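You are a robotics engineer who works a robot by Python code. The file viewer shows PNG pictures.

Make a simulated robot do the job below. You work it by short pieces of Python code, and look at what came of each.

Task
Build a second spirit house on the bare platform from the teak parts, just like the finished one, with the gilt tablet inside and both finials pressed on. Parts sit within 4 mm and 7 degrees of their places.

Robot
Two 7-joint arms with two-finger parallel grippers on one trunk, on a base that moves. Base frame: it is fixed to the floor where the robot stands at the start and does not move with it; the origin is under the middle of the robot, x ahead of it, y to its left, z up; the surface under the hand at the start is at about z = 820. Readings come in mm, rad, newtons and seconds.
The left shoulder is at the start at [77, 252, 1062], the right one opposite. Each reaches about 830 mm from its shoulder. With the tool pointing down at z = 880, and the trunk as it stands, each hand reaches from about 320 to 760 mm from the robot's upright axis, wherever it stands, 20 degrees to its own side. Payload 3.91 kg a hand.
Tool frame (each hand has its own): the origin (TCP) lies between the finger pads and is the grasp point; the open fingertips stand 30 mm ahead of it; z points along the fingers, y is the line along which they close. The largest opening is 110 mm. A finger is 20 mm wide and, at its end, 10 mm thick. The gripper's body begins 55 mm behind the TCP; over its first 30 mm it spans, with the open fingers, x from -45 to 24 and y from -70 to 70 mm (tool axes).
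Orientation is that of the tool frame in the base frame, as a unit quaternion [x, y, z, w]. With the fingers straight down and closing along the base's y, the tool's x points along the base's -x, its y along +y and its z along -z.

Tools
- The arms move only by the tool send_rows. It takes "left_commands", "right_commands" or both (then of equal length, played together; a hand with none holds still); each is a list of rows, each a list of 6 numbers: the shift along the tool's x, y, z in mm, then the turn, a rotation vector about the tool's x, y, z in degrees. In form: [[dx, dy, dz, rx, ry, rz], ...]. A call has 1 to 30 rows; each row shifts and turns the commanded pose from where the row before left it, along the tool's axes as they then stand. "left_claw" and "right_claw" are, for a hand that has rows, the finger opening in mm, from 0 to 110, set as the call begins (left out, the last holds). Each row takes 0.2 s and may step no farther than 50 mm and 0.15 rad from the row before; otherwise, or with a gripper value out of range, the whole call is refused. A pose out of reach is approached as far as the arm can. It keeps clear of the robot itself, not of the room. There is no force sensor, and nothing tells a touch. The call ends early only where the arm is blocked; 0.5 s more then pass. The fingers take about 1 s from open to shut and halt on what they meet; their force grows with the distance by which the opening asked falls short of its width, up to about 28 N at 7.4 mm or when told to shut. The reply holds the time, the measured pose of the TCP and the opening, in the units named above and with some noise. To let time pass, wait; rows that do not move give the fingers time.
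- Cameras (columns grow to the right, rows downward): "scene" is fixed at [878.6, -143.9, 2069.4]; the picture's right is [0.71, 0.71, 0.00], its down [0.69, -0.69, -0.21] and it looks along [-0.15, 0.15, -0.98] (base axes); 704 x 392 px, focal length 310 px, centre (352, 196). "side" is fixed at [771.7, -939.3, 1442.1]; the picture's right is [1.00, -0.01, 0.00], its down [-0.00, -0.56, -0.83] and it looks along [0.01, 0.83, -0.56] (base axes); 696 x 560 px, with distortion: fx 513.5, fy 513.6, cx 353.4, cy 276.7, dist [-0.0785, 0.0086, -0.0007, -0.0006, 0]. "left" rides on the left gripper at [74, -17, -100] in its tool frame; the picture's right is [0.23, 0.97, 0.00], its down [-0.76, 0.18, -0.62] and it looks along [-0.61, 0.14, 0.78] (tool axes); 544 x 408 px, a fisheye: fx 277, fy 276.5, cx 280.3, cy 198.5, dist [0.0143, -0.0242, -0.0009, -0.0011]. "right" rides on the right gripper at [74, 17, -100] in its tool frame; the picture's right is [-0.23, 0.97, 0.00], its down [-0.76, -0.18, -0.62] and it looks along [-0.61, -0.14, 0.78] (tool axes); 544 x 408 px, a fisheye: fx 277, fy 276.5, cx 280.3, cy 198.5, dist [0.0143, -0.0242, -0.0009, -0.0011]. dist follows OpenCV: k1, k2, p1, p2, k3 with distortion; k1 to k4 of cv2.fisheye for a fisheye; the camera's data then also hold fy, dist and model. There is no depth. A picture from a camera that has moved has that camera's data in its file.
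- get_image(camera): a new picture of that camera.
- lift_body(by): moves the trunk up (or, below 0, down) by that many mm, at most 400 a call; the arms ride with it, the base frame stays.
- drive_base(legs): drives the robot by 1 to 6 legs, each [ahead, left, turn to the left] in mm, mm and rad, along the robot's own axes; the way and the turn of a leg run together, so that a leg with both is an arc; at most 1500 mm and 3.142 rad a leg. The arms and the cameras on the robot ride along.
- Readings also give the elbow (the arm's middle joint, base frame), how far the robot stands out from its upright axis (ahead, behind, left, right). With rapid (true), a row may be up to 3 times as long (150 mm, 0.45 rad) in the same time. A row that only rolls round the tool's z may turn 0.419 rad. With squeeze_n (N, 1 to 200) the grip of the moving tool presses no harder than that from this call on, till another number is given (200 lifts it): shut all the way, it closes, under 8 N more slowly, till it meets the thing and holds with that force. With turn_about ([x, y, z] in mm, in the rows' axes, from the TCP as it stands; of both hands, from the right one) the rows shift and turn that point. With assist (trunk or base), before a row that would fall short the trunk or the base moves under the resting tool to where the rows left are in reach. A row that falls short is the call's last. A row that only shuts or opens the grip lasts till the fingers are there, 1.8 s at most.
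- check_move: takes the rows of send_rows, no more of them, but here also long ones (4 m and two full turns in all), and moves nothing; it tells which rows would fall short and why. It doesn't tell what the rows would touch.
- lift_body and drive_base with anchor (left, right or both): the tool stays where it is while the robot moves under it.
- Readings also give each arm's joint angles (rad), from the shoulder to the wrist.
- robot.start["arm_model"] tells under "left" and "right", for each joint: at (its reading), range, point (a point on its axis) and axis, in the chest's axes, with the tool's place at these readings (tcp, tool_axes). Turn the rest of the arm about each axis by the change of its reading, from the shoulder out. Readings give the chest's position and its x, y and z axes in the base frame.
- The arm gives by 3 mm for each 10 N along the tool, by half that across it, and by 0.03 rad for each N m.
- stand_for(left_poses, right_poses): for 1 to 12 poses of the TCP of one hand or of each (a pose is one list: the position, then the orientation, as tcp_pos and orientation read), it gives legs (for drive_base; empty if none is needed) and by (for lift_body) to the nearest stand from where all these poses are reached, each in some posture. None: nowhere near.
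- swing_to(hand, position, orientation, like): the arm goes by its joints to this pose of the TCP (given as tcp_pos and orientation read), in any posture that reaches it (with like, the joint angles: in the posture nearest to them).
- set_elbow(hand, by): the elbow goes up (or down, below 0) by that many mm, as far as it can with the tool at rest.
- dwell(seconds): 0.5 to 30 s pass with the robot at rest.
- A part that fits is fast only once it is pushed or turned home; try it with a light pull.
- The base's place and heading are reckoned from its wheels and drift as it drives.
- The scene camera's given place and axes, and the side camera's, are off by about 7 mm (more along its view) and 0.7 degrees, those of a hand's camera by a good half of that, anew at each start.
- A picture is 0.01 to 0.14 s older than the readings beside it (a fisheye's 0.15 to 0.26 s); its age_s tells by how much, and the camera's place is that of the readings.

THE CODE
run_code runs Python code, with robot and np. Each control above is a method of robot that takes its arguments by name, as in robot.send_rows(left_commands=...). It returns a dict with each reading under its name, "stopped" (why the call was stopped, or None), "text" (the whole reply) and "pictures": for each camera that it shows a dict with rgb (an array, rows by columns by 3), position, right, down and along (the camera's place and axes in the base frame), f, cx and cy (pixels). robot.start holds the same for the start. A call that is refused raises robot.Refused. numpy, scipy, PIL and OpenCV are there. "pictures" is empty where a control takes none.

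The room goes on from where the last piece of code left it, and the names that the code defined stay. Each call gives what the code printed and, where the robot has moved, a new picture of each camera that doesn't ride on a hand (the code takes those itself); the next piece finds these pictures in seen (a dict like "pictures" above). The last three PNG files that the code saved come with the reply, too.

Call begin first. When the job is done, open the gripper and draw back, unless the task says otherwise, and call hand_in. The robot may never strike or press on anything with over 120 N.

Request:
begin()

```text
The code runs in /workdir/runs/start0.
time_s: 0.0
left_tcp_pos: [503.9, 252.7, 1107.4]
left_orientation: [0.0, 1.0, 0.001, -0.001]
left_opening: 110.3
left_joint angles: [2.485, 0.754, -1.351, 1.609, -1.271, 2.011, -2.19]
left_elbow: [323.7, 458.6, 1158.5]
right_tcp_pos: [505.1, -6.5, 1107.1]
right_orientation: [0.0, 1.0, 0.0, 0.001]
right_opening: 110.0
right_joint angles: [2.405, 0.11, -1.211, 1.293, -1.398, 2.011, -1.869]
right_elbow: [393.2, -264.2, 1160.6]
trunk travel left (down, up): [-325.0, 189.0]
robot x, y, heading: [1.7, -1.1, 0.0]
stands out: [556.0, 311.0, 533.0, 335.0]
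chest position: [60.7, -0.8, 1072.7]
chest axes: [[0.8457, 0.0, -0.5337], [0.0, 1.0, 0.0], [0.5337, 0.0, 0.8457]]
at 0 s; pictures: scene, side
```

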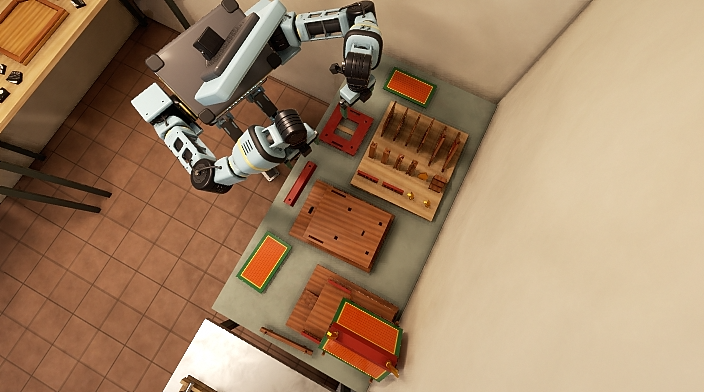

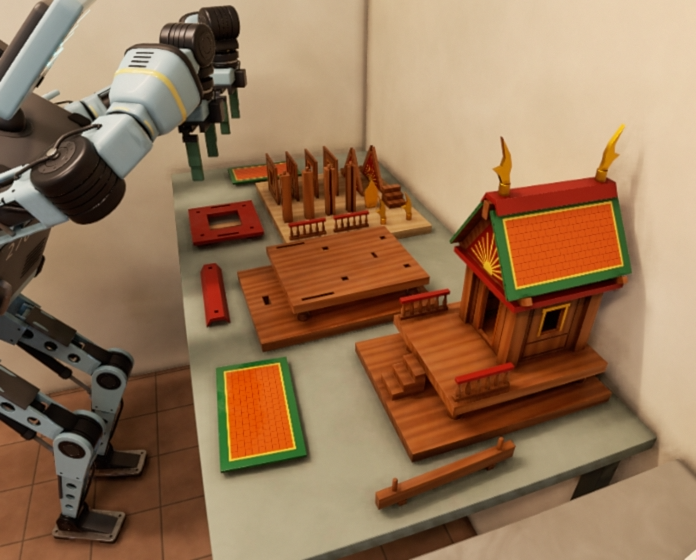

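```python
import numpy as np, cv2, json
from PIL import Image
print(robot.start.keys())
print(robot.start['text'])
print(robot.start['arm_model'])
print([m for m in dir(robot) if not m.startswith('_')])
def save(name, rgb, s=1, crop=None):
    im=Image.fromarray(np.asarray(rgb).astype(np.uint8))
    if crop: im=im.crop(crop)
    if s!=1: im=im.resize((int(im.width*s),int(im.height*s)),Image.LANCZOS)
    im.save(name)
r=robot.get_image(camera='left'); print(r['text']); print({k:v for k,v in r['pictures']['left'].items() if k!='rgb'})
save('l.png',r['pictures']['left']['rgb'],2)
r=robot.get_image(camera='right')
save('r.png',r['pictures']['right']['rgb'],2)
save('s.png',robot.start['pictures']['side']['rgb'],3,(160,100,696,540))
```

```text
dict_keys(['stopped', 'text', 'time_s', 'left_tcp_pos', 'left_orientation', 'left_opening', 'left_joint angles', 'left_elbow', 'right_tcp_pos', 'right_orientation', 'right_opening', 'right_joint angles', 'right_elbow', 'trunk travel left (down, up)', 'robot x, y, heading', 'stands out', 'chest position', 'chest axes', 'pictures', 'arm_model'])
time_s: 0.0
left_tcp_pos: [503.9, 252.7, 1107.4]
left_orientation: [0.0, 1.0, 0.001, -0.001]
left_opening: 110.3
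left_joint angles: [2.485, 0.754, -1.351, 1.609, -1.271, 2.011, -2.19]
left_elbow: [323.7, 458.6, 1158.5]
right_tcp_pos: [505.1, -6.5, 1107.1]
right_orientation: [0.0, 1.0, 0.0, 0.001]
right_opening: 110.0
right_joint angles: [2.405, 0.11, -1.211, 1.293, -1.398, 2.011, -1.869]
right_elbow: [393.2, -264.2, 1160.6]
trunk travel left (down, up): [-325.0, 189.0]
robot x, y, heading: [1.7, -1.1, 0.0]
stands out: [556.0, 311.0, 533.0, 335.0]
chest position: [60.7, -0.8, 1072.7]
chest axes: [[0.8457, 0.0, -0.5337], [0.0, 1.0, 0.0], [0.5337, 0.0, 0.8457]]
{'left': {'at': [2.48552, 0.75433, -1.35088, 1.60867, -1.2706, 2.00992, -2.19074], 'range': [[-1.15192, 2.96706], [-0.40143, 2.56563], [-2.56563, 2.56563], [0.03491, 2.51327], [-2.86234, 2.86234], [-2.00713, 2.00713], [-3.00197, 3.00197]], 'point': [[20.0, 182.0, 0.0], [20.0, 252.0, 0.0], [64.4, 320.4, 57.7], [175.0, 458.6, 212.1], [210.0, 405.9, 293.1], [255.5, 252.0, 426.8], [284.8, 252.0, 380.3]], 'axis': [[0.0, -1.0, 0.0], [-0.7924, 0.0, 0.61], [-0.4445, -0.6848, -0.5775], [0.8645, -0.159, -0.4769], [-0.2178, 0.7365, -0.6404], [0.6883, 0.5811, 0.4342], [-0.5336, 0.0002, 0.8457]], 'slides': [False, False, False, False, False, False, False], 'tcp': [356.9, 252.0, 266.2], 'tool_axes': [[-0.8457, -0.0001, -0.5336], [0.0, 1.0, -0.0003], [0.5336, -0.0002, -0.8457]]}, 'right': {'at': [2.40437, 0.1103, -1.21126, 1.29364, -1.39853, 2.00992, -1.8696], 'range': [[-1.15192, 2.96706], [-0.40143, 2.56563], [-2.56563, 2.56563], [0.03491, 2.51327], [-2.86234, 2.86234], [-2.00713, 2.00713], [-3.00197, 3.00197]], 'point': [[20.0, -182.0, 0.0], [20.0, -252.0, 0.0], [86.7, -263.0, 73.5], [236.6, -260.7, 254.3], [257.4, -186.5, 322.3], [257.2, -5.9, 427.2], [286.5, -5.9, 380.7]], 'axis': [[0.0, -1.0, 0.0], [0.7403, 0.0, -0.6723], [0.6682, -0.1101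, 0.7358], [-0.719, -0.3497, 0.6006], [-0.0011, 0.8648, 0.5021], [-0.808, 0.2951, -0.51], [0.5338, 0.0, -0.8456]], 'slides': [False, False, False, False, False, False, False], 'tcp': [358.6, -5.9, 266.5], 'tool_axes': [[-0.8456, 0.0007, -0.5338], [0.0006, 1.0, 0.0004], [0.5338, 0.0, -0.8456]]}}
['Refused', 'start']
taken
{'position': array([ 430. ,  234.9, 1206.8]), 'right': array([-2.268e-01,  9.739e-01, -7.000e-04]), 'down': array([0.7625, 0.178 , 0.6221]), 'along': array([ 0.606 ,  0.1406, -0.783 ]), 'f': 277.0, 'cx': 280.3, 'cy': 198.5, 'fy': 276.5, 'dist': array([ 0.0143, -0.0242, -0.0009, -0.0011]), 'model': 'fisheye', 'age_s': 0.228}
at 0 s; pictures: l.png, r.png, s.png
```

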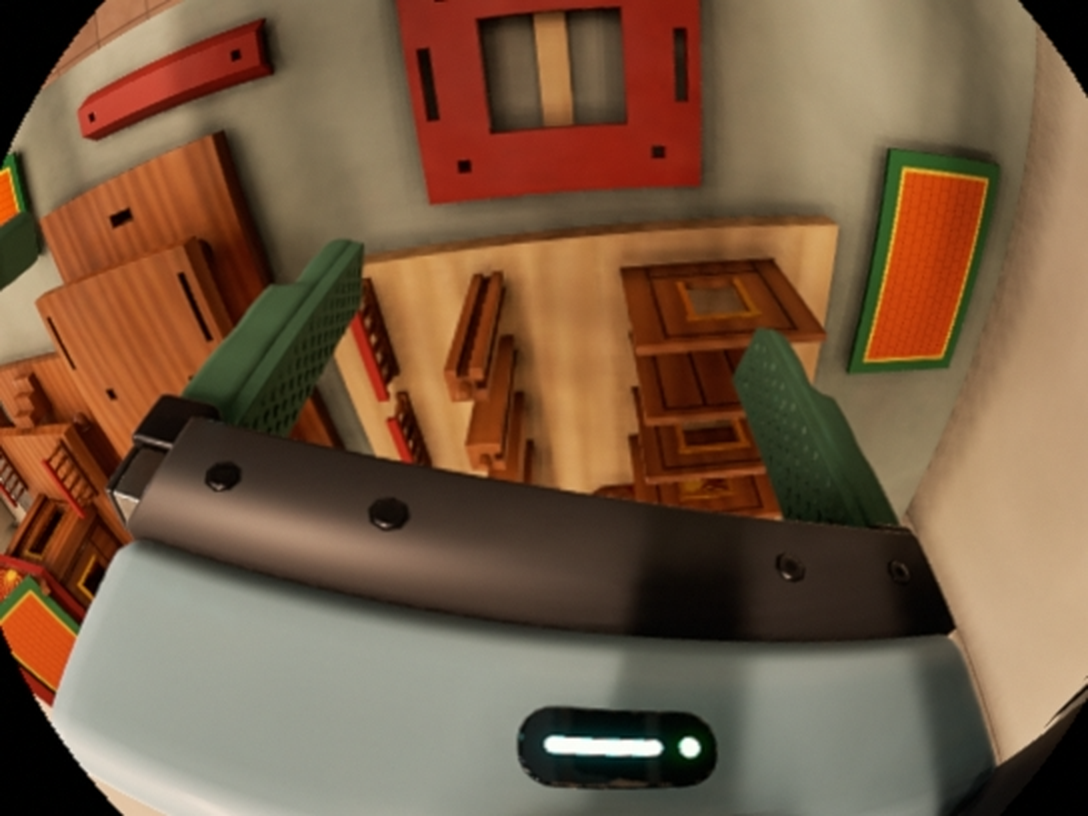

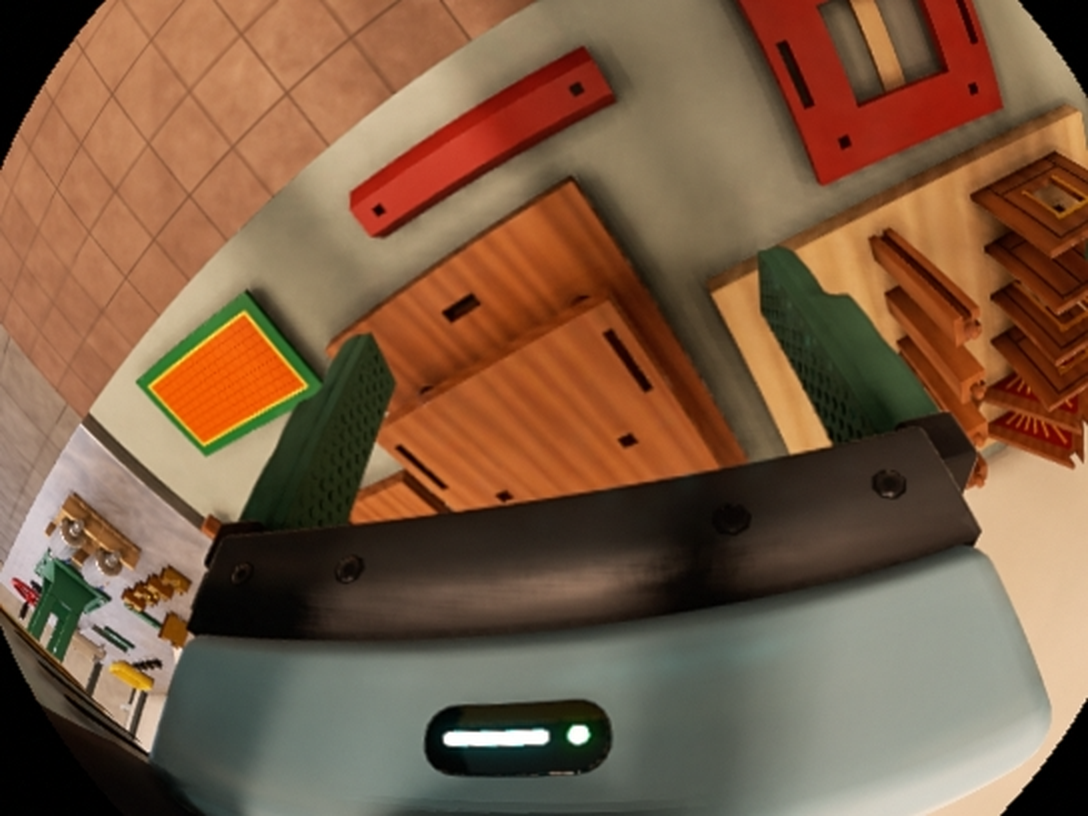

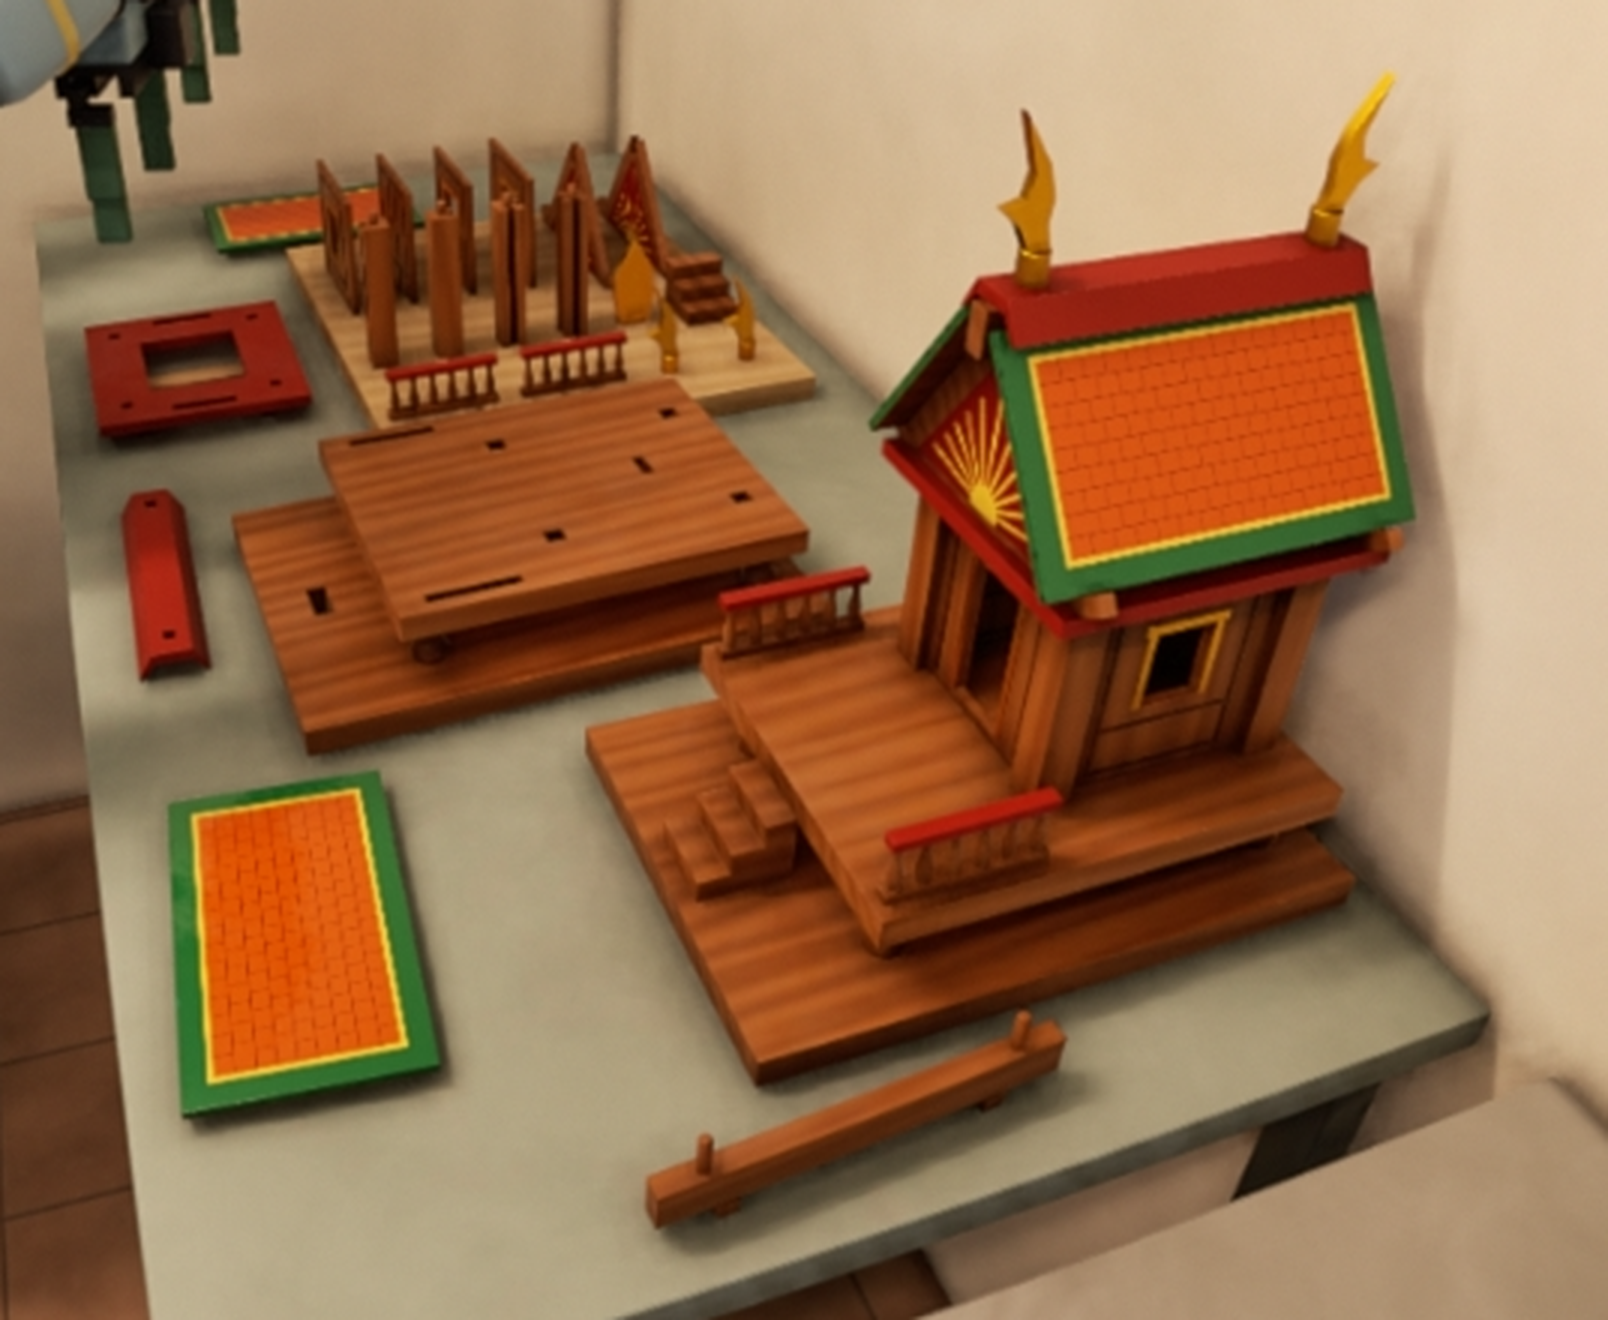

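```python
lib = r'''
import numpy as np, cv2, time, json, pickle, os
from PIL import Image, ImageDraw
from scipy.spatial.transform import Rotation as Rot
from scipy.optimize import least_squares
np.set_printoptions(precision=2,suppress=True,linewidth=160)
def save(name, rgb, s=1, crop=None):
    im=Image.fromarray(np.asarray(rgb).astype(np.uint8))
    if crop: im=im.crop(crop)
    if s!=1: im=im.resize((int(im.width*s),int(im.height*s)),Image.LANCZOS)
    im.save(name)
def camR(c):
    M=np.array([c['right'],c['down'],c['along']],float).T
    u,s,vt=np.linalg.svd(M); return u@vt
def proj(c,P):
    P=np.asarray(P,float); sh=P.shape[:-1]; P=P.reshape(-1,3)
    X=(P-np.asarray(c['position']))@camR(c)
    fx=c['f']; fy=c.get('fy',fx); d=c.get('dist',None)
    if c.get('model','')=='fisheye':
        r=np.hypot(X[:,0],X[:,1])+1e-12; th=np.arctan2(r,X[:,2]); t2=th*th
        td=th*(1+t2*(d[0]+t2*(d[1]+t2*(d[2]+t2*d[3]))))
        td=np.where(th>1.6,10,td)
        x=X[:,0]/r*td; y=X[:,1]/r*td
    else:
        x=X[:,0]/X[:,2]; y=X[:,1]/X[:,2]
        if d is not None:
            r2=x*x+y*y; k=1+r2*(d[0]+r2*(d[1]+r2*d[4]))
            x,y=x*k+2*d[2]*x*y+d[3]*(r2+2*x*x), y*k+d[2]*(r2+2*y*y)+2*d[3]*x*y
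    return np.stack([fx*x+c['cx'],fy*y+c['cy']],-1).reshape(sh+(2,))
def ray(c,uv):
    uv=np.asarray(uv,float); sh=uv.shape[:-1]; uv=uv.reshape(-1,2)
    fx=c['f']; fy=c.get('fy',fx); d=c.get('dist',None)
    x=(uv[:,0]-c['cx'])/fx; y=(uv[:,1]-c['cy'])/fy
    if c.get('model','')=='fisheye':
        td=np.hypot(x,y)+1e-12; th=td.copy()
        for i in range(30):
            t2=th*th; th=td/(1+t2*(d[0]+t2*(d[1]+t2*(d[2]+t2*d[3]))))
        D=np.stack([x/td*np.sin(th),y/td*np.sin(th),np.cos(th)],-1)
    else:
        x0,y0=x.copy(),y.copy()
        if d is not None:
            for i in range(30):
                r2=x*x+y*y; k=1+r2*(d[0]+r2*(d[1]+r2*d[4]))
                x,y=(x0-2*d[2]*x*y-d[3]*(r2+2*x*x))/k,(y0-d[2]*(r2+2*y*y)-2*d[3]*x*y)/k
        D=np.stack([x,y,np.ones_like(x)],-1); D/=np.linalg.norm(D,axis=1)[:,None]
    return (D@camR(c).T).reshape(sh+(3,))
def onz(c,uv,z):
    D=ray(c,uv); p=np.asarray(c['position']); t=(z-p[2])/D[...,2]; return p+D*t[...,None]
def onplane(c,uv,p0,n):
    D=ray(c,uv); p=np.asarray(c['position']); t=((np.asarray(p0)-p)@n)/(D@n); return p+D*t[...,None]
def tri(obs):
    A=np.zeros((3,3)); b=np.zeros(3)
    for c,uv in obs:
        d=ray(c,uv); M=np.eye(3)-np.outer(d,d); A+=M; b+=M@np.asarray(c['position'])
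    P=np.linalg.solve(A,b)
    return P,[float(np.round(np.linalg.norm(proj(c,P)-uv),1)) for c,uv in obs]
def ortho(c,o,eu,ev,ur,vr,s=2,grid=0,interp=cv2.INTER_CUBIC):
    "picture of plane o+u*eu+v*ev; u to the right, v up"
    us=np.arange(ur[0],ur[1],1/s); vs=np.arange(vr[1],vr[0],-1/s)
    U,V=np.meshgrid(us,vs); P=np.asarray(o,float)+U[...,None]*np.asarray(eu,float)+V[...,None]*np.asarray(ev,float)
    uv=proj(c,P).astype(np.float32)
    im=cv2.remap(np.ascontiguousarray(c['rgb']),uv[...,0],uv[...,1],interp)
    if grid: im=gridon(im,ur,vr,s,grid)
    return im
def gridon(im,ur,vr,s,grid,a=0.25):
    ov=im.copy()
    for u in np.arange(np.ceil(ur[0]/grid)*grid,ur[1],grid):
        x=int(round((u-ur[0])*s)); cv2.line(ov,(x,0),(x,im.shape[0]),(0,255,255),1)
    for v in np.arange(np.ceil(vr[0]/grid)*grid,vr[1],grid):
        y=int(round((vr[1]-v)*s)); cv2.line(ov,(0,y),(im.shape[1],y),(0,255,255),1)
    im=cv2.addWeighted(ov,a,im,1-a,0)
    for u in np.arange(np.ceil(ur[0]/grid)*grid,ur[1],grid):
        x=int(round((u-ur[0])*s)); cv2.putText(im,'%g'%u,(x+1,10),0,0.35,(255,255,255),1,cv2.LINE_AA)
    for v in np.arange(np.ceil(vr[0]/grid)*grid,vr[1],grid):
        y=int(round((vr[1]-v)*s)); cv2.putText(im,'%g'%v,(1,y-2),0,0.35,(255,255,255),1,cv2.LINE_AA)
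    return im
def top(c,z,xr,yr,s=2,grid=0):
    return ortho(c,[0,0,z],[1,0,0],[0,1,0],xr,yr,s,grid)
'''
open('/workdir/lib0.py','w').write(lib); exec(lib)
P0=robot.start['pictures']
for k in P0: print({a:b for a,b in P0[k].items() if a!='rgb'})
save('t.png',top(P0['scene'],820,(250,1150),(-700,800),0.9,100))
save('s.png',P0['scene']['rgb'],3.5,(200,50,520,392))
```

```text
{'position': array([ 878.6, -143.9, 2069.4]), 'right': array([0.71, 0.71, 0.  ]), 'down': array([ 0.69, -0.69, -0.21]), 'along': array([-0.15,  0.15, -0.98]), 'f': 310.5, 'cx': 352.0, 'cy': 196.0, 'age_s': 0.044}
{'position': array([ 431.7,   11.4, 1205.8]), 'right': array([ 0.23,  0.97, -0.  ]), 'down': array([ 0.76, -0.18,  0.62]), 'along': array([ 0.61, -0.14, -0.78]), 'f': 277.0, 'cx': 280.3, 'cy': 198.5, 'fy': 276.5, 'dist': array([ 0.01, -0.02, -0.  , -0.  ]), 'model': 'fisheye', 'age_s': 0.189}
{'position': array([ 430. ,  234.9, 1206.8]), 'right': array([-0.23,  0.97, -0.  ]), 'down': array([0.76, 0.18, 0.62]), 'along': array([ 0.61,  0.14, -0.78]), 'f': 277.0, 'cx': 280.3, 'cy': 198.5, 'fy': 276.5, 'dist': array([ 0.01, -0.02, -0.  , -0.  ]), 'model': 'fisheye', 'age_s': 0.228}
{'position': array([ 771.7, -939.3, 1442.1]), 'right': array([ 1.  , -0.01,  0.  ]), 'down': array([-0.  , -0.56, -0.83]), 'along': array([ 0.01,  0.83, -0.56]), 'f': 513.5, 'cx': 353.4, 'cy': 276.7, 'fy': 513.6, 'dist': array([-0.08,  0.01, -0.  , -0.  ,  0.  ]), 'model': 'radial', 'age_s': 0.046}
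at 0 s; pictures: t.png, s.png
```

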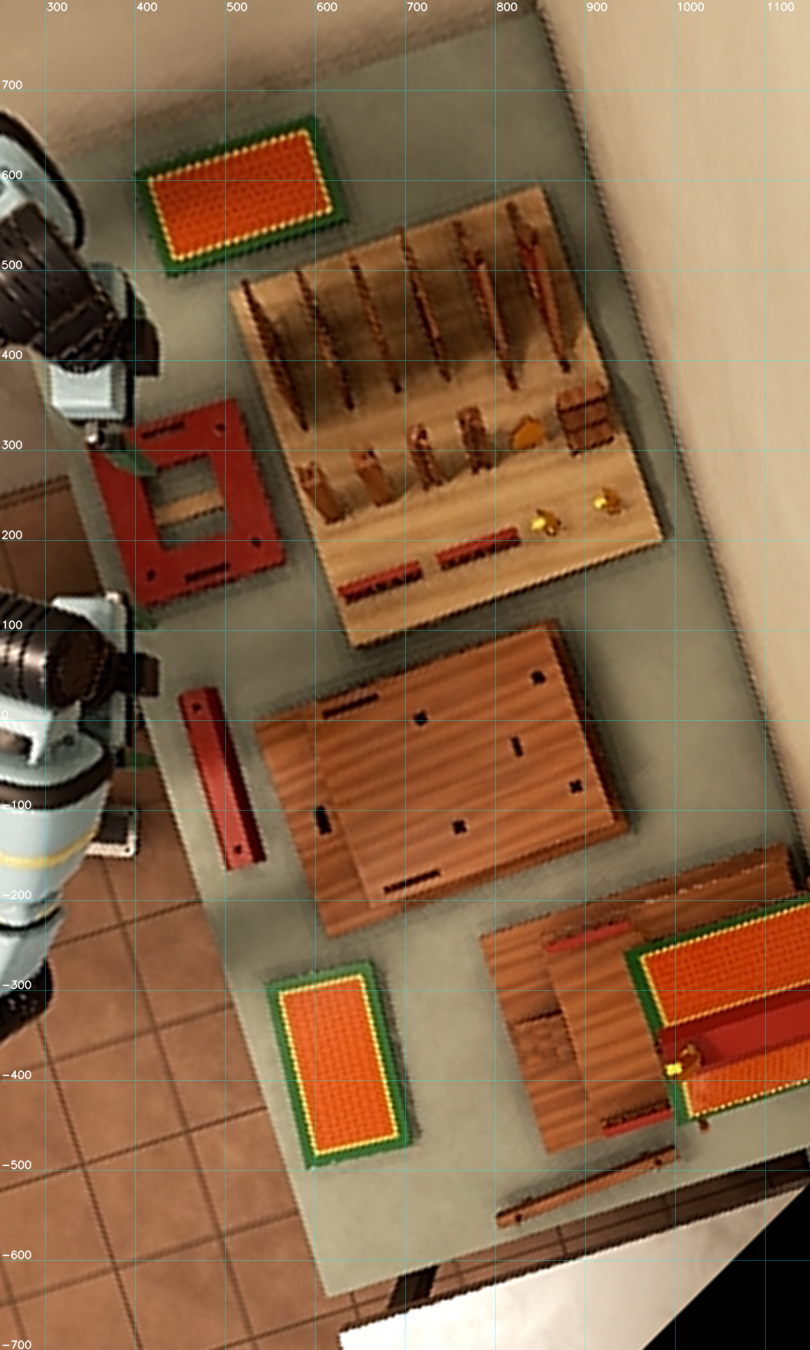

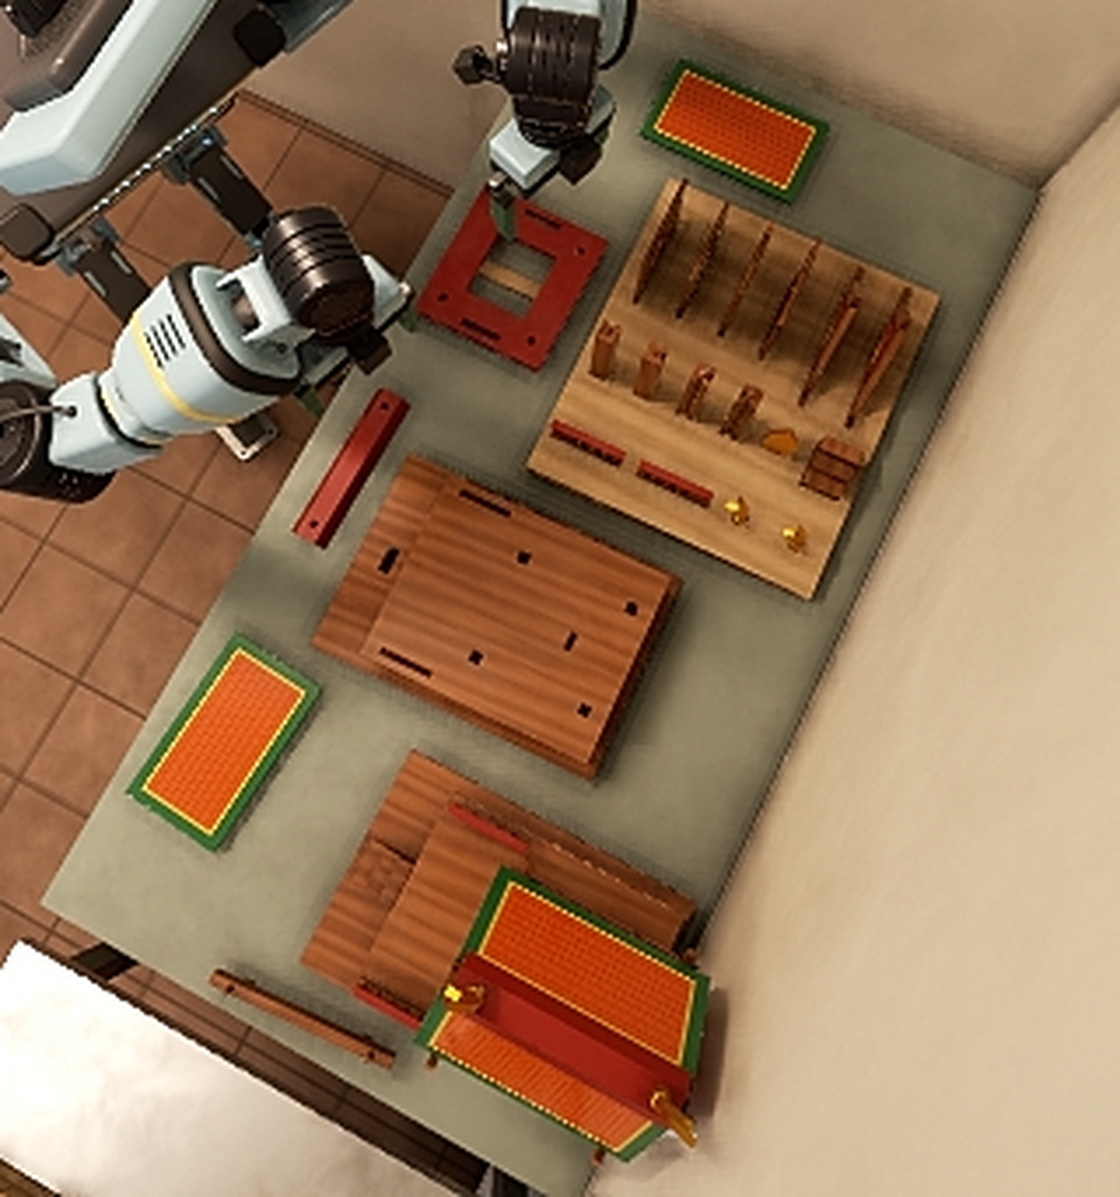

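```python
r=robot.get_image(camera='right'); print(r.keys())
A=[]
for i in range(8):
    r=robot.dwell(seconds=0.5); A.append(list(r['right_tcp_pos'])+list(np.array(r['right_orientation'])*1000)+[r['right_opening']]+list(r['robot x, y, heading'])+list(r['chest position']))
print(np.array(A)); print(np.std(A,0))
print(r['right_orientation'], r['right_joint angles'])
B=[]
for i in range(6):
    c=robot.get_image(camera='right')['pictures']['right']; B.append(list(c['position'])+list(c['right']*1000)+list(c['down']*1000))
print(np.array(B))
r=robot.check_move(right_commands=[[-100,0,100,0,0,0],[-100,0,100,0,0,0],[-200,0,0,0,0,0]]); print(r)
```

```text
dict_keys(['stopped', 'text', 'taken', 'pictures'])
[[ 505.1   -6.4 1107.     0.  1000.     0.     1.   110.     1.7   -1.1    0.    60.7   -0.8 1072.7]
 [ 505.1   -6.4 1107.     0.  1000.     0.     1.   110.     1.7   -1.1    0.    60.7   -0.8 1072.7]
 [ 505.1   -6.4 1107.1    0.  1000.     0.     1.   110.     1.7   -1.1    0.    60.7   -0.8 1072.7]
 [ 505.1   -6.5 1107.1    0.  1000.     0.     1.   110.     1.7   -1.1    0.    60.7   -0.8 1072.7]
 [ 505.1   -6.5 1107.1    0.  1000.     0.     1.   110.     1.7   -1.1    0.    60.7   -0.8 1072.7]
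 [ 505.1   -6.5 1107.1    0.  1000.     0.     1.   110.     1.7   -1.1    0.    60.7   -0.8 1072.7]
 [ 505.1   -6.4 1107.1    0.  1000.     0.     1.   110.     1.7   -1.1    0.    60.7   -0.8 1072.7]
 [ 505.1   -6.4 1107.1    0.  1000.     0.     1.   110.     1.7   -1.1    0.    60.7   -0.8 1072.7]]
[0.   0.05 0.04 0.   0.   0.   0.   0.   0.   0.   0.   0.   0.   0.  ]
[0.0, 1.0, 0.0, 0.001] [2.405, 0.11, -1.211, 1.293, -1.398, 2.011, -1.869]
[[ 431.7   11.4 1205.8  227.   973.9   -0.6  761.2 -177.   623.9]
 [ 431.7   11.4 1205.8  227.   973.9   -0.6  761.2 -177.   623.9]
 [ 431.7   11.4 1205.8  227.   973.9   -0.6  761.2 -177.   623.9]
 [ 431.7   11.4 1205.8  227.   973.9   -0.6  761.2 -177.   623.9]
 [ 431.7   11.4 1205.8  227.   973.9   -0.6  761.2 -177.   623.9]
 [ 431.7   11.4 1205.8  227.   973.9   -0.6  761.2 -177.   623.9]]
{'stopped': None, 'text': "right hand would fall short: row 2, 3 (row 2: the arm would meet the robot's body; short by 62.0 mm and 0.0 rad; no clear posture reaches the last pose from here; it does with the base 300.0 mm ahead and 0.0 to the left; with assist the robot looks for a place from which the rows are in reach)", 'right hand would fall short': "row 2, 3 (row 2: the arm would meet the robot's body; short by 62.0 mm and 0.0 rad; no clear posture reaches the last pose from here; it does with the base 300.0 mm ahead and 0.0 to the left; with assist the robot looks for a place from which the rows are in reach)", 'pictures': {}}
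at 4 s; pictures: scene, side
```

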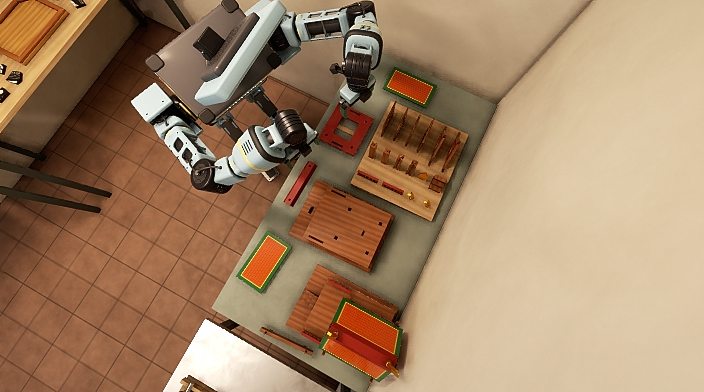

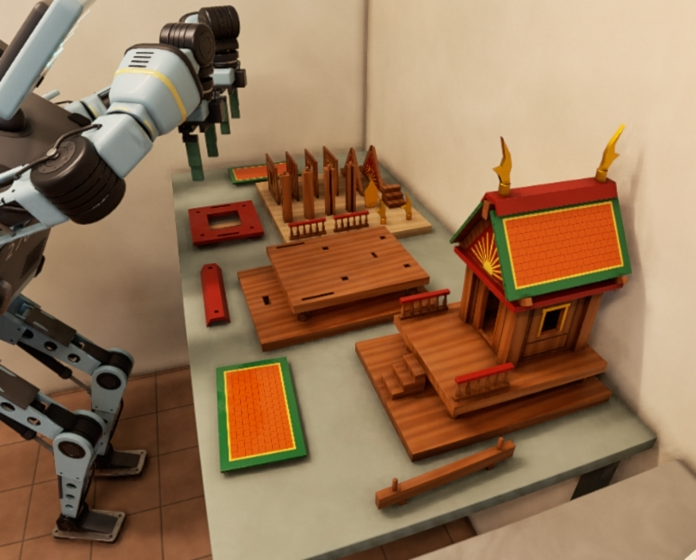

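```python
lib = r'''
AM=robot.start['arm_model']
ST={'r':robot.start}
LOG=[]
def upd(r):
    if 'left_tcp_pos' in r: ST['r']=r
    return r
def pose(h,r=None):
    r=r or ST['r']; return np.array(r[h+'_tcp_pos'],float), Rot.from_quat(r[h+'_orientation']).as_matrix()
def joints(h): return np.array(ST['r'][h+'_joint angles'])
def chest(r=None):
    r=r or ST['r']; return np.array(r['chest position'],float), np.array(r['chest axes'],float).T
def rv(v): return Rot.from_rotvec(v).as_matrix()
def Rx(d): return rv([np.radians(d),0,0])
def Ry(d): return rv([0,np.radians(d),0])
def Rz(d): return rv([0,0,np.radians(d)])
def logR(R): return Rot.from_matrix(R).as_rotvec()
DOWN=np.diag([-1.,1,-1])
def _rod(a,t):
    K=np.array([[0,-a[2],a[1]],[a[2],0,-a[0]],[-a[1],a[0],0]]); return np.eye(3)+np.sin(t)*K+(1-np.cos(t))*K@K
_M={h:dict(at=np.array(AM[h]['at']),pt=np.array(AM[h]['point']),ax=np.array(AM[h]['axis'])/np.linalg.norm(AM[h]['axis'],axis=1)[:,None],tcp=np.array(AM[h]['tcp']),R=np.array(AM[h]['tool_axes']).T,rng=np.array(AM[h]['range'])) for h in ('left','right')}
def fk(h,q,ch=None,full=False):
    m=_M[h]; cp,cR=ch or chest(); R=cR.copy(); t=cp.copy(); pts=[]; axs=[]
    for i in range(7):
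        pts.append(R@m['pt'][i]+t); axs.append(R@m['ax'][i])
        Ri=_rod(m['ax'][i],q[i]-m['at'][i]); t=t+R@(m['pt'][i]-Ri@m['pt'][i]); R=R@Ri
    p=R@m['tcp']+t; Rt=R@m['R']
    if full: return p,Rt,np.array(pts),np.array(axs)
    return p,Rt
def ik(h,p,R,q0,ch=None,it=60,center=0.0):
    m=_M[h]; q=np.clip(np.array(q0,float),m['rng'][:,0]+.01,m['rng'][:,1]-.01); mid=m['rng'].mean(1); half=(m['rng'][:,1]-m['rng'][:,0])/2
    for k in range(it):
        pp,RR,pts,axs=fk(h,q,ch,True)
        e=np.r_[(p-pp)/300,logR(R@RR.T)]
        J=np.vstack([np.cross(axs,pp-pts).T/300,axs.T])
        w=np.ones(7)
        for rep in range(2):
            Jw=J*w; Ji=Jw.T@np.linalg.inv(Jw@Jw.T+1e-4*np.eye(6))
            dq=w*(Ji@e)
            if center and k<it-10: dq+=w*((np.eye(7)-Ji@Jw)@(-center*((q-mid)/half)**7))
            bad=((q+dq>m['rng'][:,1]-.005)|(q+dq<m['rng'][:,0]+.005))&(w>0)
            if not bad.any(): break
            w[bad]=0
        n=np.abs(dq).max(); 
        if n>0.3: dq*=0.3/n
        q=np.clip(q+dq,m['rng'][:,0]+.005,m['rng'][:,1]-.005)
        if not center and np.abs(e).max()<1e-4: break
    pp,RR=fk(h,q,ch); return q,np.linalg.norm(p-pp),np.linalg.norm(logR(R@RR.T))
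def margin(h,q):
    m=_M[h]; return np.minimum(q-m['rng'][:,0],m['rng'][:,1]-q)
'''
open('/workdir/lib1.py','w').write(lib); exec(lib)
for h in ('left','right'):
    p,R,pts,axs=fk(h,joints(h),full=True); print(p,pose(h)[0]); print(R); print(pts)
    print(np.linalg.norm(np.diff(pts,axis=0),axis=1), np.linalg.norm(pts[5]-pts[1]), np.linalg.norm(p-pts[5]))
q=lambda R: list(Rot.from_matrix(R).as_quat())
for P in ([850,450,960],[900,-520,850],[800,-50,1250]):
    print(robot.stand_for(left_poses=[P+q(Rz(17)@DOWN)])['text'])
    print(robot.stand_for(right_poses=[P+q(Rz(17)@DOWN)])['text'])
```

```text
[ 504.51  251.23 1107.07] [ 503.9  252.7 1107.4]
[[-1. -0. -0.]
 [-0.  1.  0.]
 [ 0.  0. -1.]]
[[  77.61  181.2  1062.03]
 [  77.61  251.2  1062.03]
 [ 145.99  319.58 1087.1 ]
 [ 322.01  457.71 1158.57]
 [ 394.84  404.95 1208.33]
 [ 504.63  250.96 1297.  ]
 [ 504.55  251.04 1242.04]]
[ 70.    99.9  234.89 102.78 208.88  54.96] 487.4029884372945 189.93660458942543
[ 506.07   -6.78 1107.04] [ 505.1   -6.5 1107.1]
[[-1.  0. -0.]
 [ 0.  1. -0.]
 [ 0. -0. -1.]]
[[  77.61 -182.8  1062.03]
 [  77.61 -252.8  1062.03]
 [ 173.24 -263.77 1088.65]
 [ 396.45 -261.4  1161.7 ]
 [ 450.33 -187.23 1208.15]
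 [ 506.14   -6.67 1297.06]
 [ 506.09   -6.7  1242.1 ]]
[ 70.    99.86 234.88 102.77 208.86  54.96] 547.2270414745558 190.02117035346436
legs: [[225.0, 75.0, 0.0], [0.0, 0.0, -0.262]]
by: 0.0
legs: [[150.0, 150.0, 0.0], [0.0, 0.0, 1.571]]
by: 0.0
legs: [[300.0, -525.0, 0.0], [0.0, 0.0, -0.262]]
by: 0.0
legs: [[300.0, -75.0, 0.0], [0.0, 0.0, 0.262]]
by: 0.0
legs: [[375.0, -150.0, 0.0]]
by: 100.0
legs: [[300.0, 0.0, 0.0], [0.0, 0.0, 0.262]]
by: 100.0
at 4 s; pictures: scene, side
```

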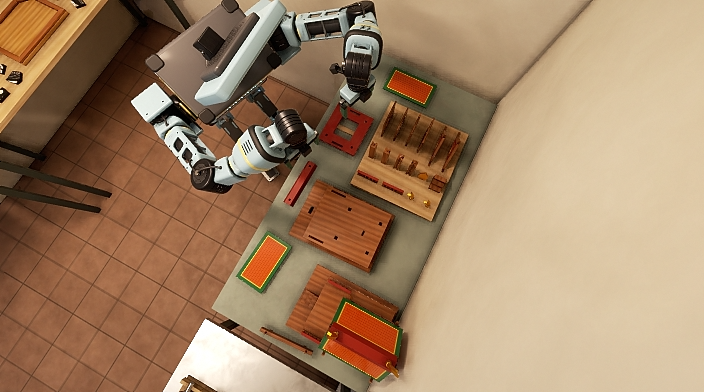

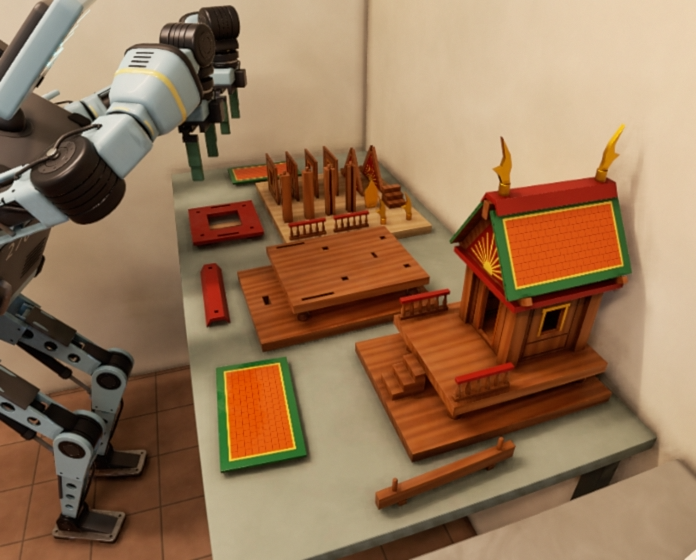

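```python
lib = r'''
CMD={}
def sync(h=None):
    for k in ([h] if h else ['left','right']): CMD[k]=pose(k)
def drive(legs,**kw):
    r=upd(robot.drive_base(legs=[[float(a) for a in l] for l in legs],**kw)); sync()
    print('drive',r['stopped'],r['robot x, y, heading'],'chest',r['chest position']); return r
def lift(by,**kw):
    r=upd(robot.lift_body(by=float(by),**kw)); sync(); print('lift',r['stopped'],r['chest position'],r['chest axes'][0],r['trunk travel left (down, up)']); return r
def wait(s=0.5): return upd(robot.dwell(seconds=s))
def mkrows(p0,R0,p1,R1,step=25,astep=0.08,ease=True):
    d=np.linalg.norm(p1-p0); w=logR(R0.T@R1); a=np.linalg.norm(w)
    n=int(max(1,np.ceil(d/step),np.ceil(a/astep)))
    ts=np.arange(1,n+1)/n
    if ease and n>=2:
        w8=np.r_[0.4,np.ones(n-1),0.5,0.2]; ts=np.cumsum(w8)/w8.sum()
    rows=[]; pp,RR=p0,R0
    for t in ts:
        pn=p0+(p1-p0)*t; Rn=R0@rv(w*t)
        rows.append([float(x) for x in np.r_[RR.T@(pn-pp),np.degrees(logR(RR.T@Rn))]]); pp,RR=pn,Rn
    return rows
def sendrows(h,rows,claw=None,**kw):
    for i in range(0,len(rows),30):
        a={h+'_commands':rows[i:i+30]}
        if claw is not None: a[h+'_claw']=float(claw)
        r=upd(robot.send_rows(**a,**kw))
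        if r['stopped']:
            print('STOPPED',r['stopped']); sync(h); return r
        p,R=CMD[h]
        for w in rows[i:i+30]: p=p+R@np.array(w[:3]); R=R@rv(np.radians(w[3:]))
        CMD[h]=(p,R)
    return r
def snap0(h):
    return robot.get_image(camera=h)['pictures'][h]
'''
open('/workdir/lib2.py','w').write(lib); exec(lib)
r=drive([[228,-205,0],[0,0,0.33]]); print(r['text'])
save('r.png',snap0('right')['rgb'],1.5)
```

```text
drive None [228.6, -206.1, 0.335] chest [283.0, -187.5, 1072.0]
time_s: 7.7
left_tcp_pos: [620.9, 194.7, 1107.0]
left_orientation: [-0.166, 0.986, 0.0, -0.001]
left_opening: 110.3
left_joint angles: [2.485, 0.754, -1.351, 1.609, -1.271, 2.009, -2.19]
left_elbow: [381.7, 327.3, 1158.8]
right_tcp_pos: [707.1, -47.6, 1107.4]
right_orientation: [-0.165, 0.986, 0.0, 0.0]
right_opening: 110.0
right_joint angles: [2.405, 0.11, -1.211, 1.293, -1.398, 2.011, -1.869]
right_elbow: [686.3, -323.4, 1159.4]
trunk travel left (down, up): [-325.0, 189.0]
robot x, y, heading: [228.6, -206.1, 0.335]
stands out: [556.0, 311.0, 532.0, 336.0]
chest position: [283.0, -187.5, 1072.0]
chest axes: [[0.7991, 0.2767, -0.5337], [-0.3269, 0.945, 0.0004], [0.5045, 0.1742, 0.8457]]
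at 8 s; pictures: scene, side, r.png
```

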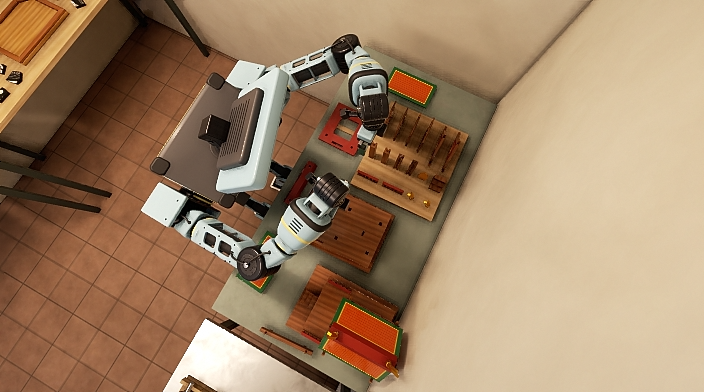

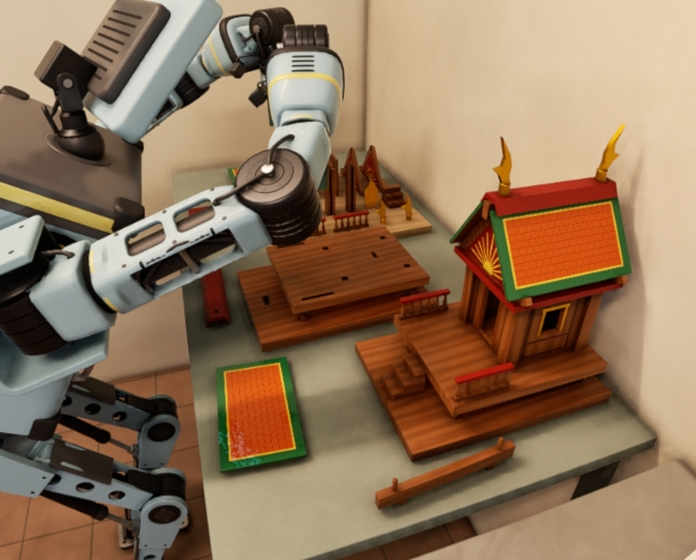

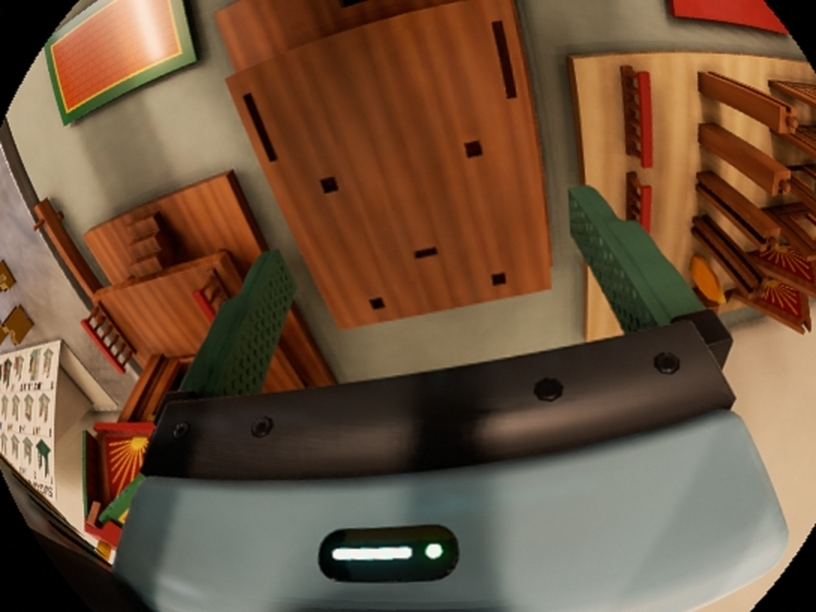

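```python
lib = r'''
# work frame W: odo = WR@w + Wt
WF={'R':Rz(np.degrees(0.335)),'t':np.zeros(3)}
def w2o(p,R=None):
    p=WF['R']@np.asarray(p,float)+WF['t']; return p if R is None else (p,WF['R']@R)
def o2w(p,R=None):
    p=WF['R'].T@(np.asarray(p,float)-WF['t']); return p if R is None else (p,WF['R'].T@R)
def wpose(h): return o2w(*pose(h))
def wcmd(h): return o2w(*CMD[h])
def wchest(): return o2w(*chest())
def wbase():
    x,y,a=ST['r']['robot x, y, heading']; p,R=o2w([x,y,0],Rz(np.degrees(a))); return np.array([p[0],p[1],np.degrees(np.arctan2(R[1,0],R[0,0]))])
def T(yaw=0,pitch=0,roll=0):
    "tool down, yawed about z; pitch>0: fingers lean toward tool -x (ahead); roll about tool x"
    return Rz(yaw)@DOWN@Ry(-pitch)@Rx(roll)
def err(h):
    p,R=wpose(h); pc,Rc=wcmd(h); return p-pc, np.degrees(logR(R@Rc.T))
def go(h,p=None,R=None,claw=None,step=25,astep=0.08,d=None,quiet=False,check=True,**kw):
    pc,Rc=wcmd(h)
    if p is None: p=pc
    if d is not None: p=np.asarray(p,float)+np.asarray(d,float)
    if R is None: R=Rc
    p1,R1=w2o(p,R); rows=mkrows(*CMD[h],p1,R1,step,astep)
    if check:
        rr=mkrows(*CMD[h],p1,R1,40,0.12,False)[:30]
        t=robot.check_move(**{h+'_commands':rr})['text']
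        if 'fall short' in t: raise RuntimeError(t)
    r=sendrows(h,rows,claw,**kw)
    e,a=err(h)
    if not quiet: print(h[0],'at',wpose(h)[0],'err',e,a,'open',r[h+'_opening'],'q',joints(h))
    if r['stopped']: raise RuntimeError(r['stopped'])
    return r
def grip(h,w,n=3,**kw):
    r=sendrows(h,[[0,0,0,0,0,0]]*n,w,**kw); return r[h+'_opening']
PICS=[]
CAL={'left':np.zeros(6),'right':np.zeros(6)}
def wcam(raw,wf=None,cal=None):
    "camera in work frame with the mount correction"
    wf=wf or raw['wf']; c=dict(raw); R=camR(raw); p=np.array(raw['position'],float)
    k=CAL.get(raw['cam']) if cal is None else cal
    if raw['cam'] in ('left','right'):
        p=p+R@k[:3]; R=R@rv(k[3:6]/1000)
        p=wf['R'].T@(p-wf['t']); R=wf['R'].T@R
    else:
        W0=Rz(np.degrees(0.335))
        if k is not None: p=p+R@k[:3]; R=R@rv(k[3:6]/1000)
        p=W0.T@p; R=W0.T@R
    c['position']=p; c['right'],c['down'],c['along']=R.T; c['raw']=raw; return c
def snap(h,n=3,settle=0.5):
    if settle: wait(settle)
    ims=[]
    for i in range(n):
        raw=robot.get_image(camera=h)['pictures'][h]; ims.append(raw['rgb'].astype(np.float32))
        if i<n-1: time.sleep(0.12)
    raw=dict(raw); raw['rgb']=np.clip(np.mean(ims,0)+.5,0,255).astype(np.uint8); raw['cam']=h; raw['wf']={k:v.copy() for k,v in WF.items()}
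    raw['st']={k:v for k,v in ST['r'].items() if k not in('pictures','arm_model')}; raw['id']=len(PICS)
    PICS.append(raw); pickle.dump(raw,open('/workdir/pic%04d.pkl'%raw['id'],'wb'))
    return wcam(raw)
def C(i): return wcam(PICS[i])
def vcam(c,target,fov=60,size=(800,600),up=(0,0,1)):
    a=np.asarray(target,float)-c['position']; a/=np.linalg.norm(a); r=np.cross(a,up); r/=np.linalg.norm(r); d=np.cross(a,r)
    v=dict(position=c['position'],right=r,down=d,along=a,f=size[0]/2/np.tan(np.radians(fov/2)),cx=size[0]/2,cy=size[1]/2)
    U,V=np.meshgrid(np.arange(size[0]),np.arange(size[1])); uv=proj(c,c['position']+100*ray(v,np.stack([U,V],-1))).astype(np.float32)
    v['rgb']=cv2.remap(c['rgb'],uv[...,0],uv[...,1],cv2.INTER_CUBIC); return v
def gam(im,g=0.7): return (255*(np.asarray(im)/255.)**g).astype(np.uint8)
'''
open('/workdir/lib3.py','w').write(lib); exec(lib)
c=snap('right'); print(wbase(), wpose('right'), wpose('left'))
print(c['position'], ray(c,[[20,230],[20,280],[25,330]]))
c2=snap('left')
save('r.png',vcam(c,c['position']+100*ray(c,[20,275]),50,(600,500))['rgb'])
save('l.png',c2['rgb'][::-1,::-1],1.5)
```

```text
[ 148.07 -269.67   -0.  ] (array([ 650.71, -275.76, 1105.5 ]), array([[-1.,  0.,  0.],
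       [ 0.,  1.,  0.],
       [ 0.,  0., -1.]])) (array([ 649.54,  -17.84, 1107.1 ]), array([[-1.,  0., -0.],
       [ 0.,  1.,  0.],
       [ 0.,  0., -1.]]))
[ 576.73 -259.54 1207.5 ] [[ 0.24 -0.89 -0.39]
 [ 0.34 -0.9  -0.27]
 [ 0.43 -0.89 -0.14]]
at 9 s; pictures: scene, side, r.png, l.png
```

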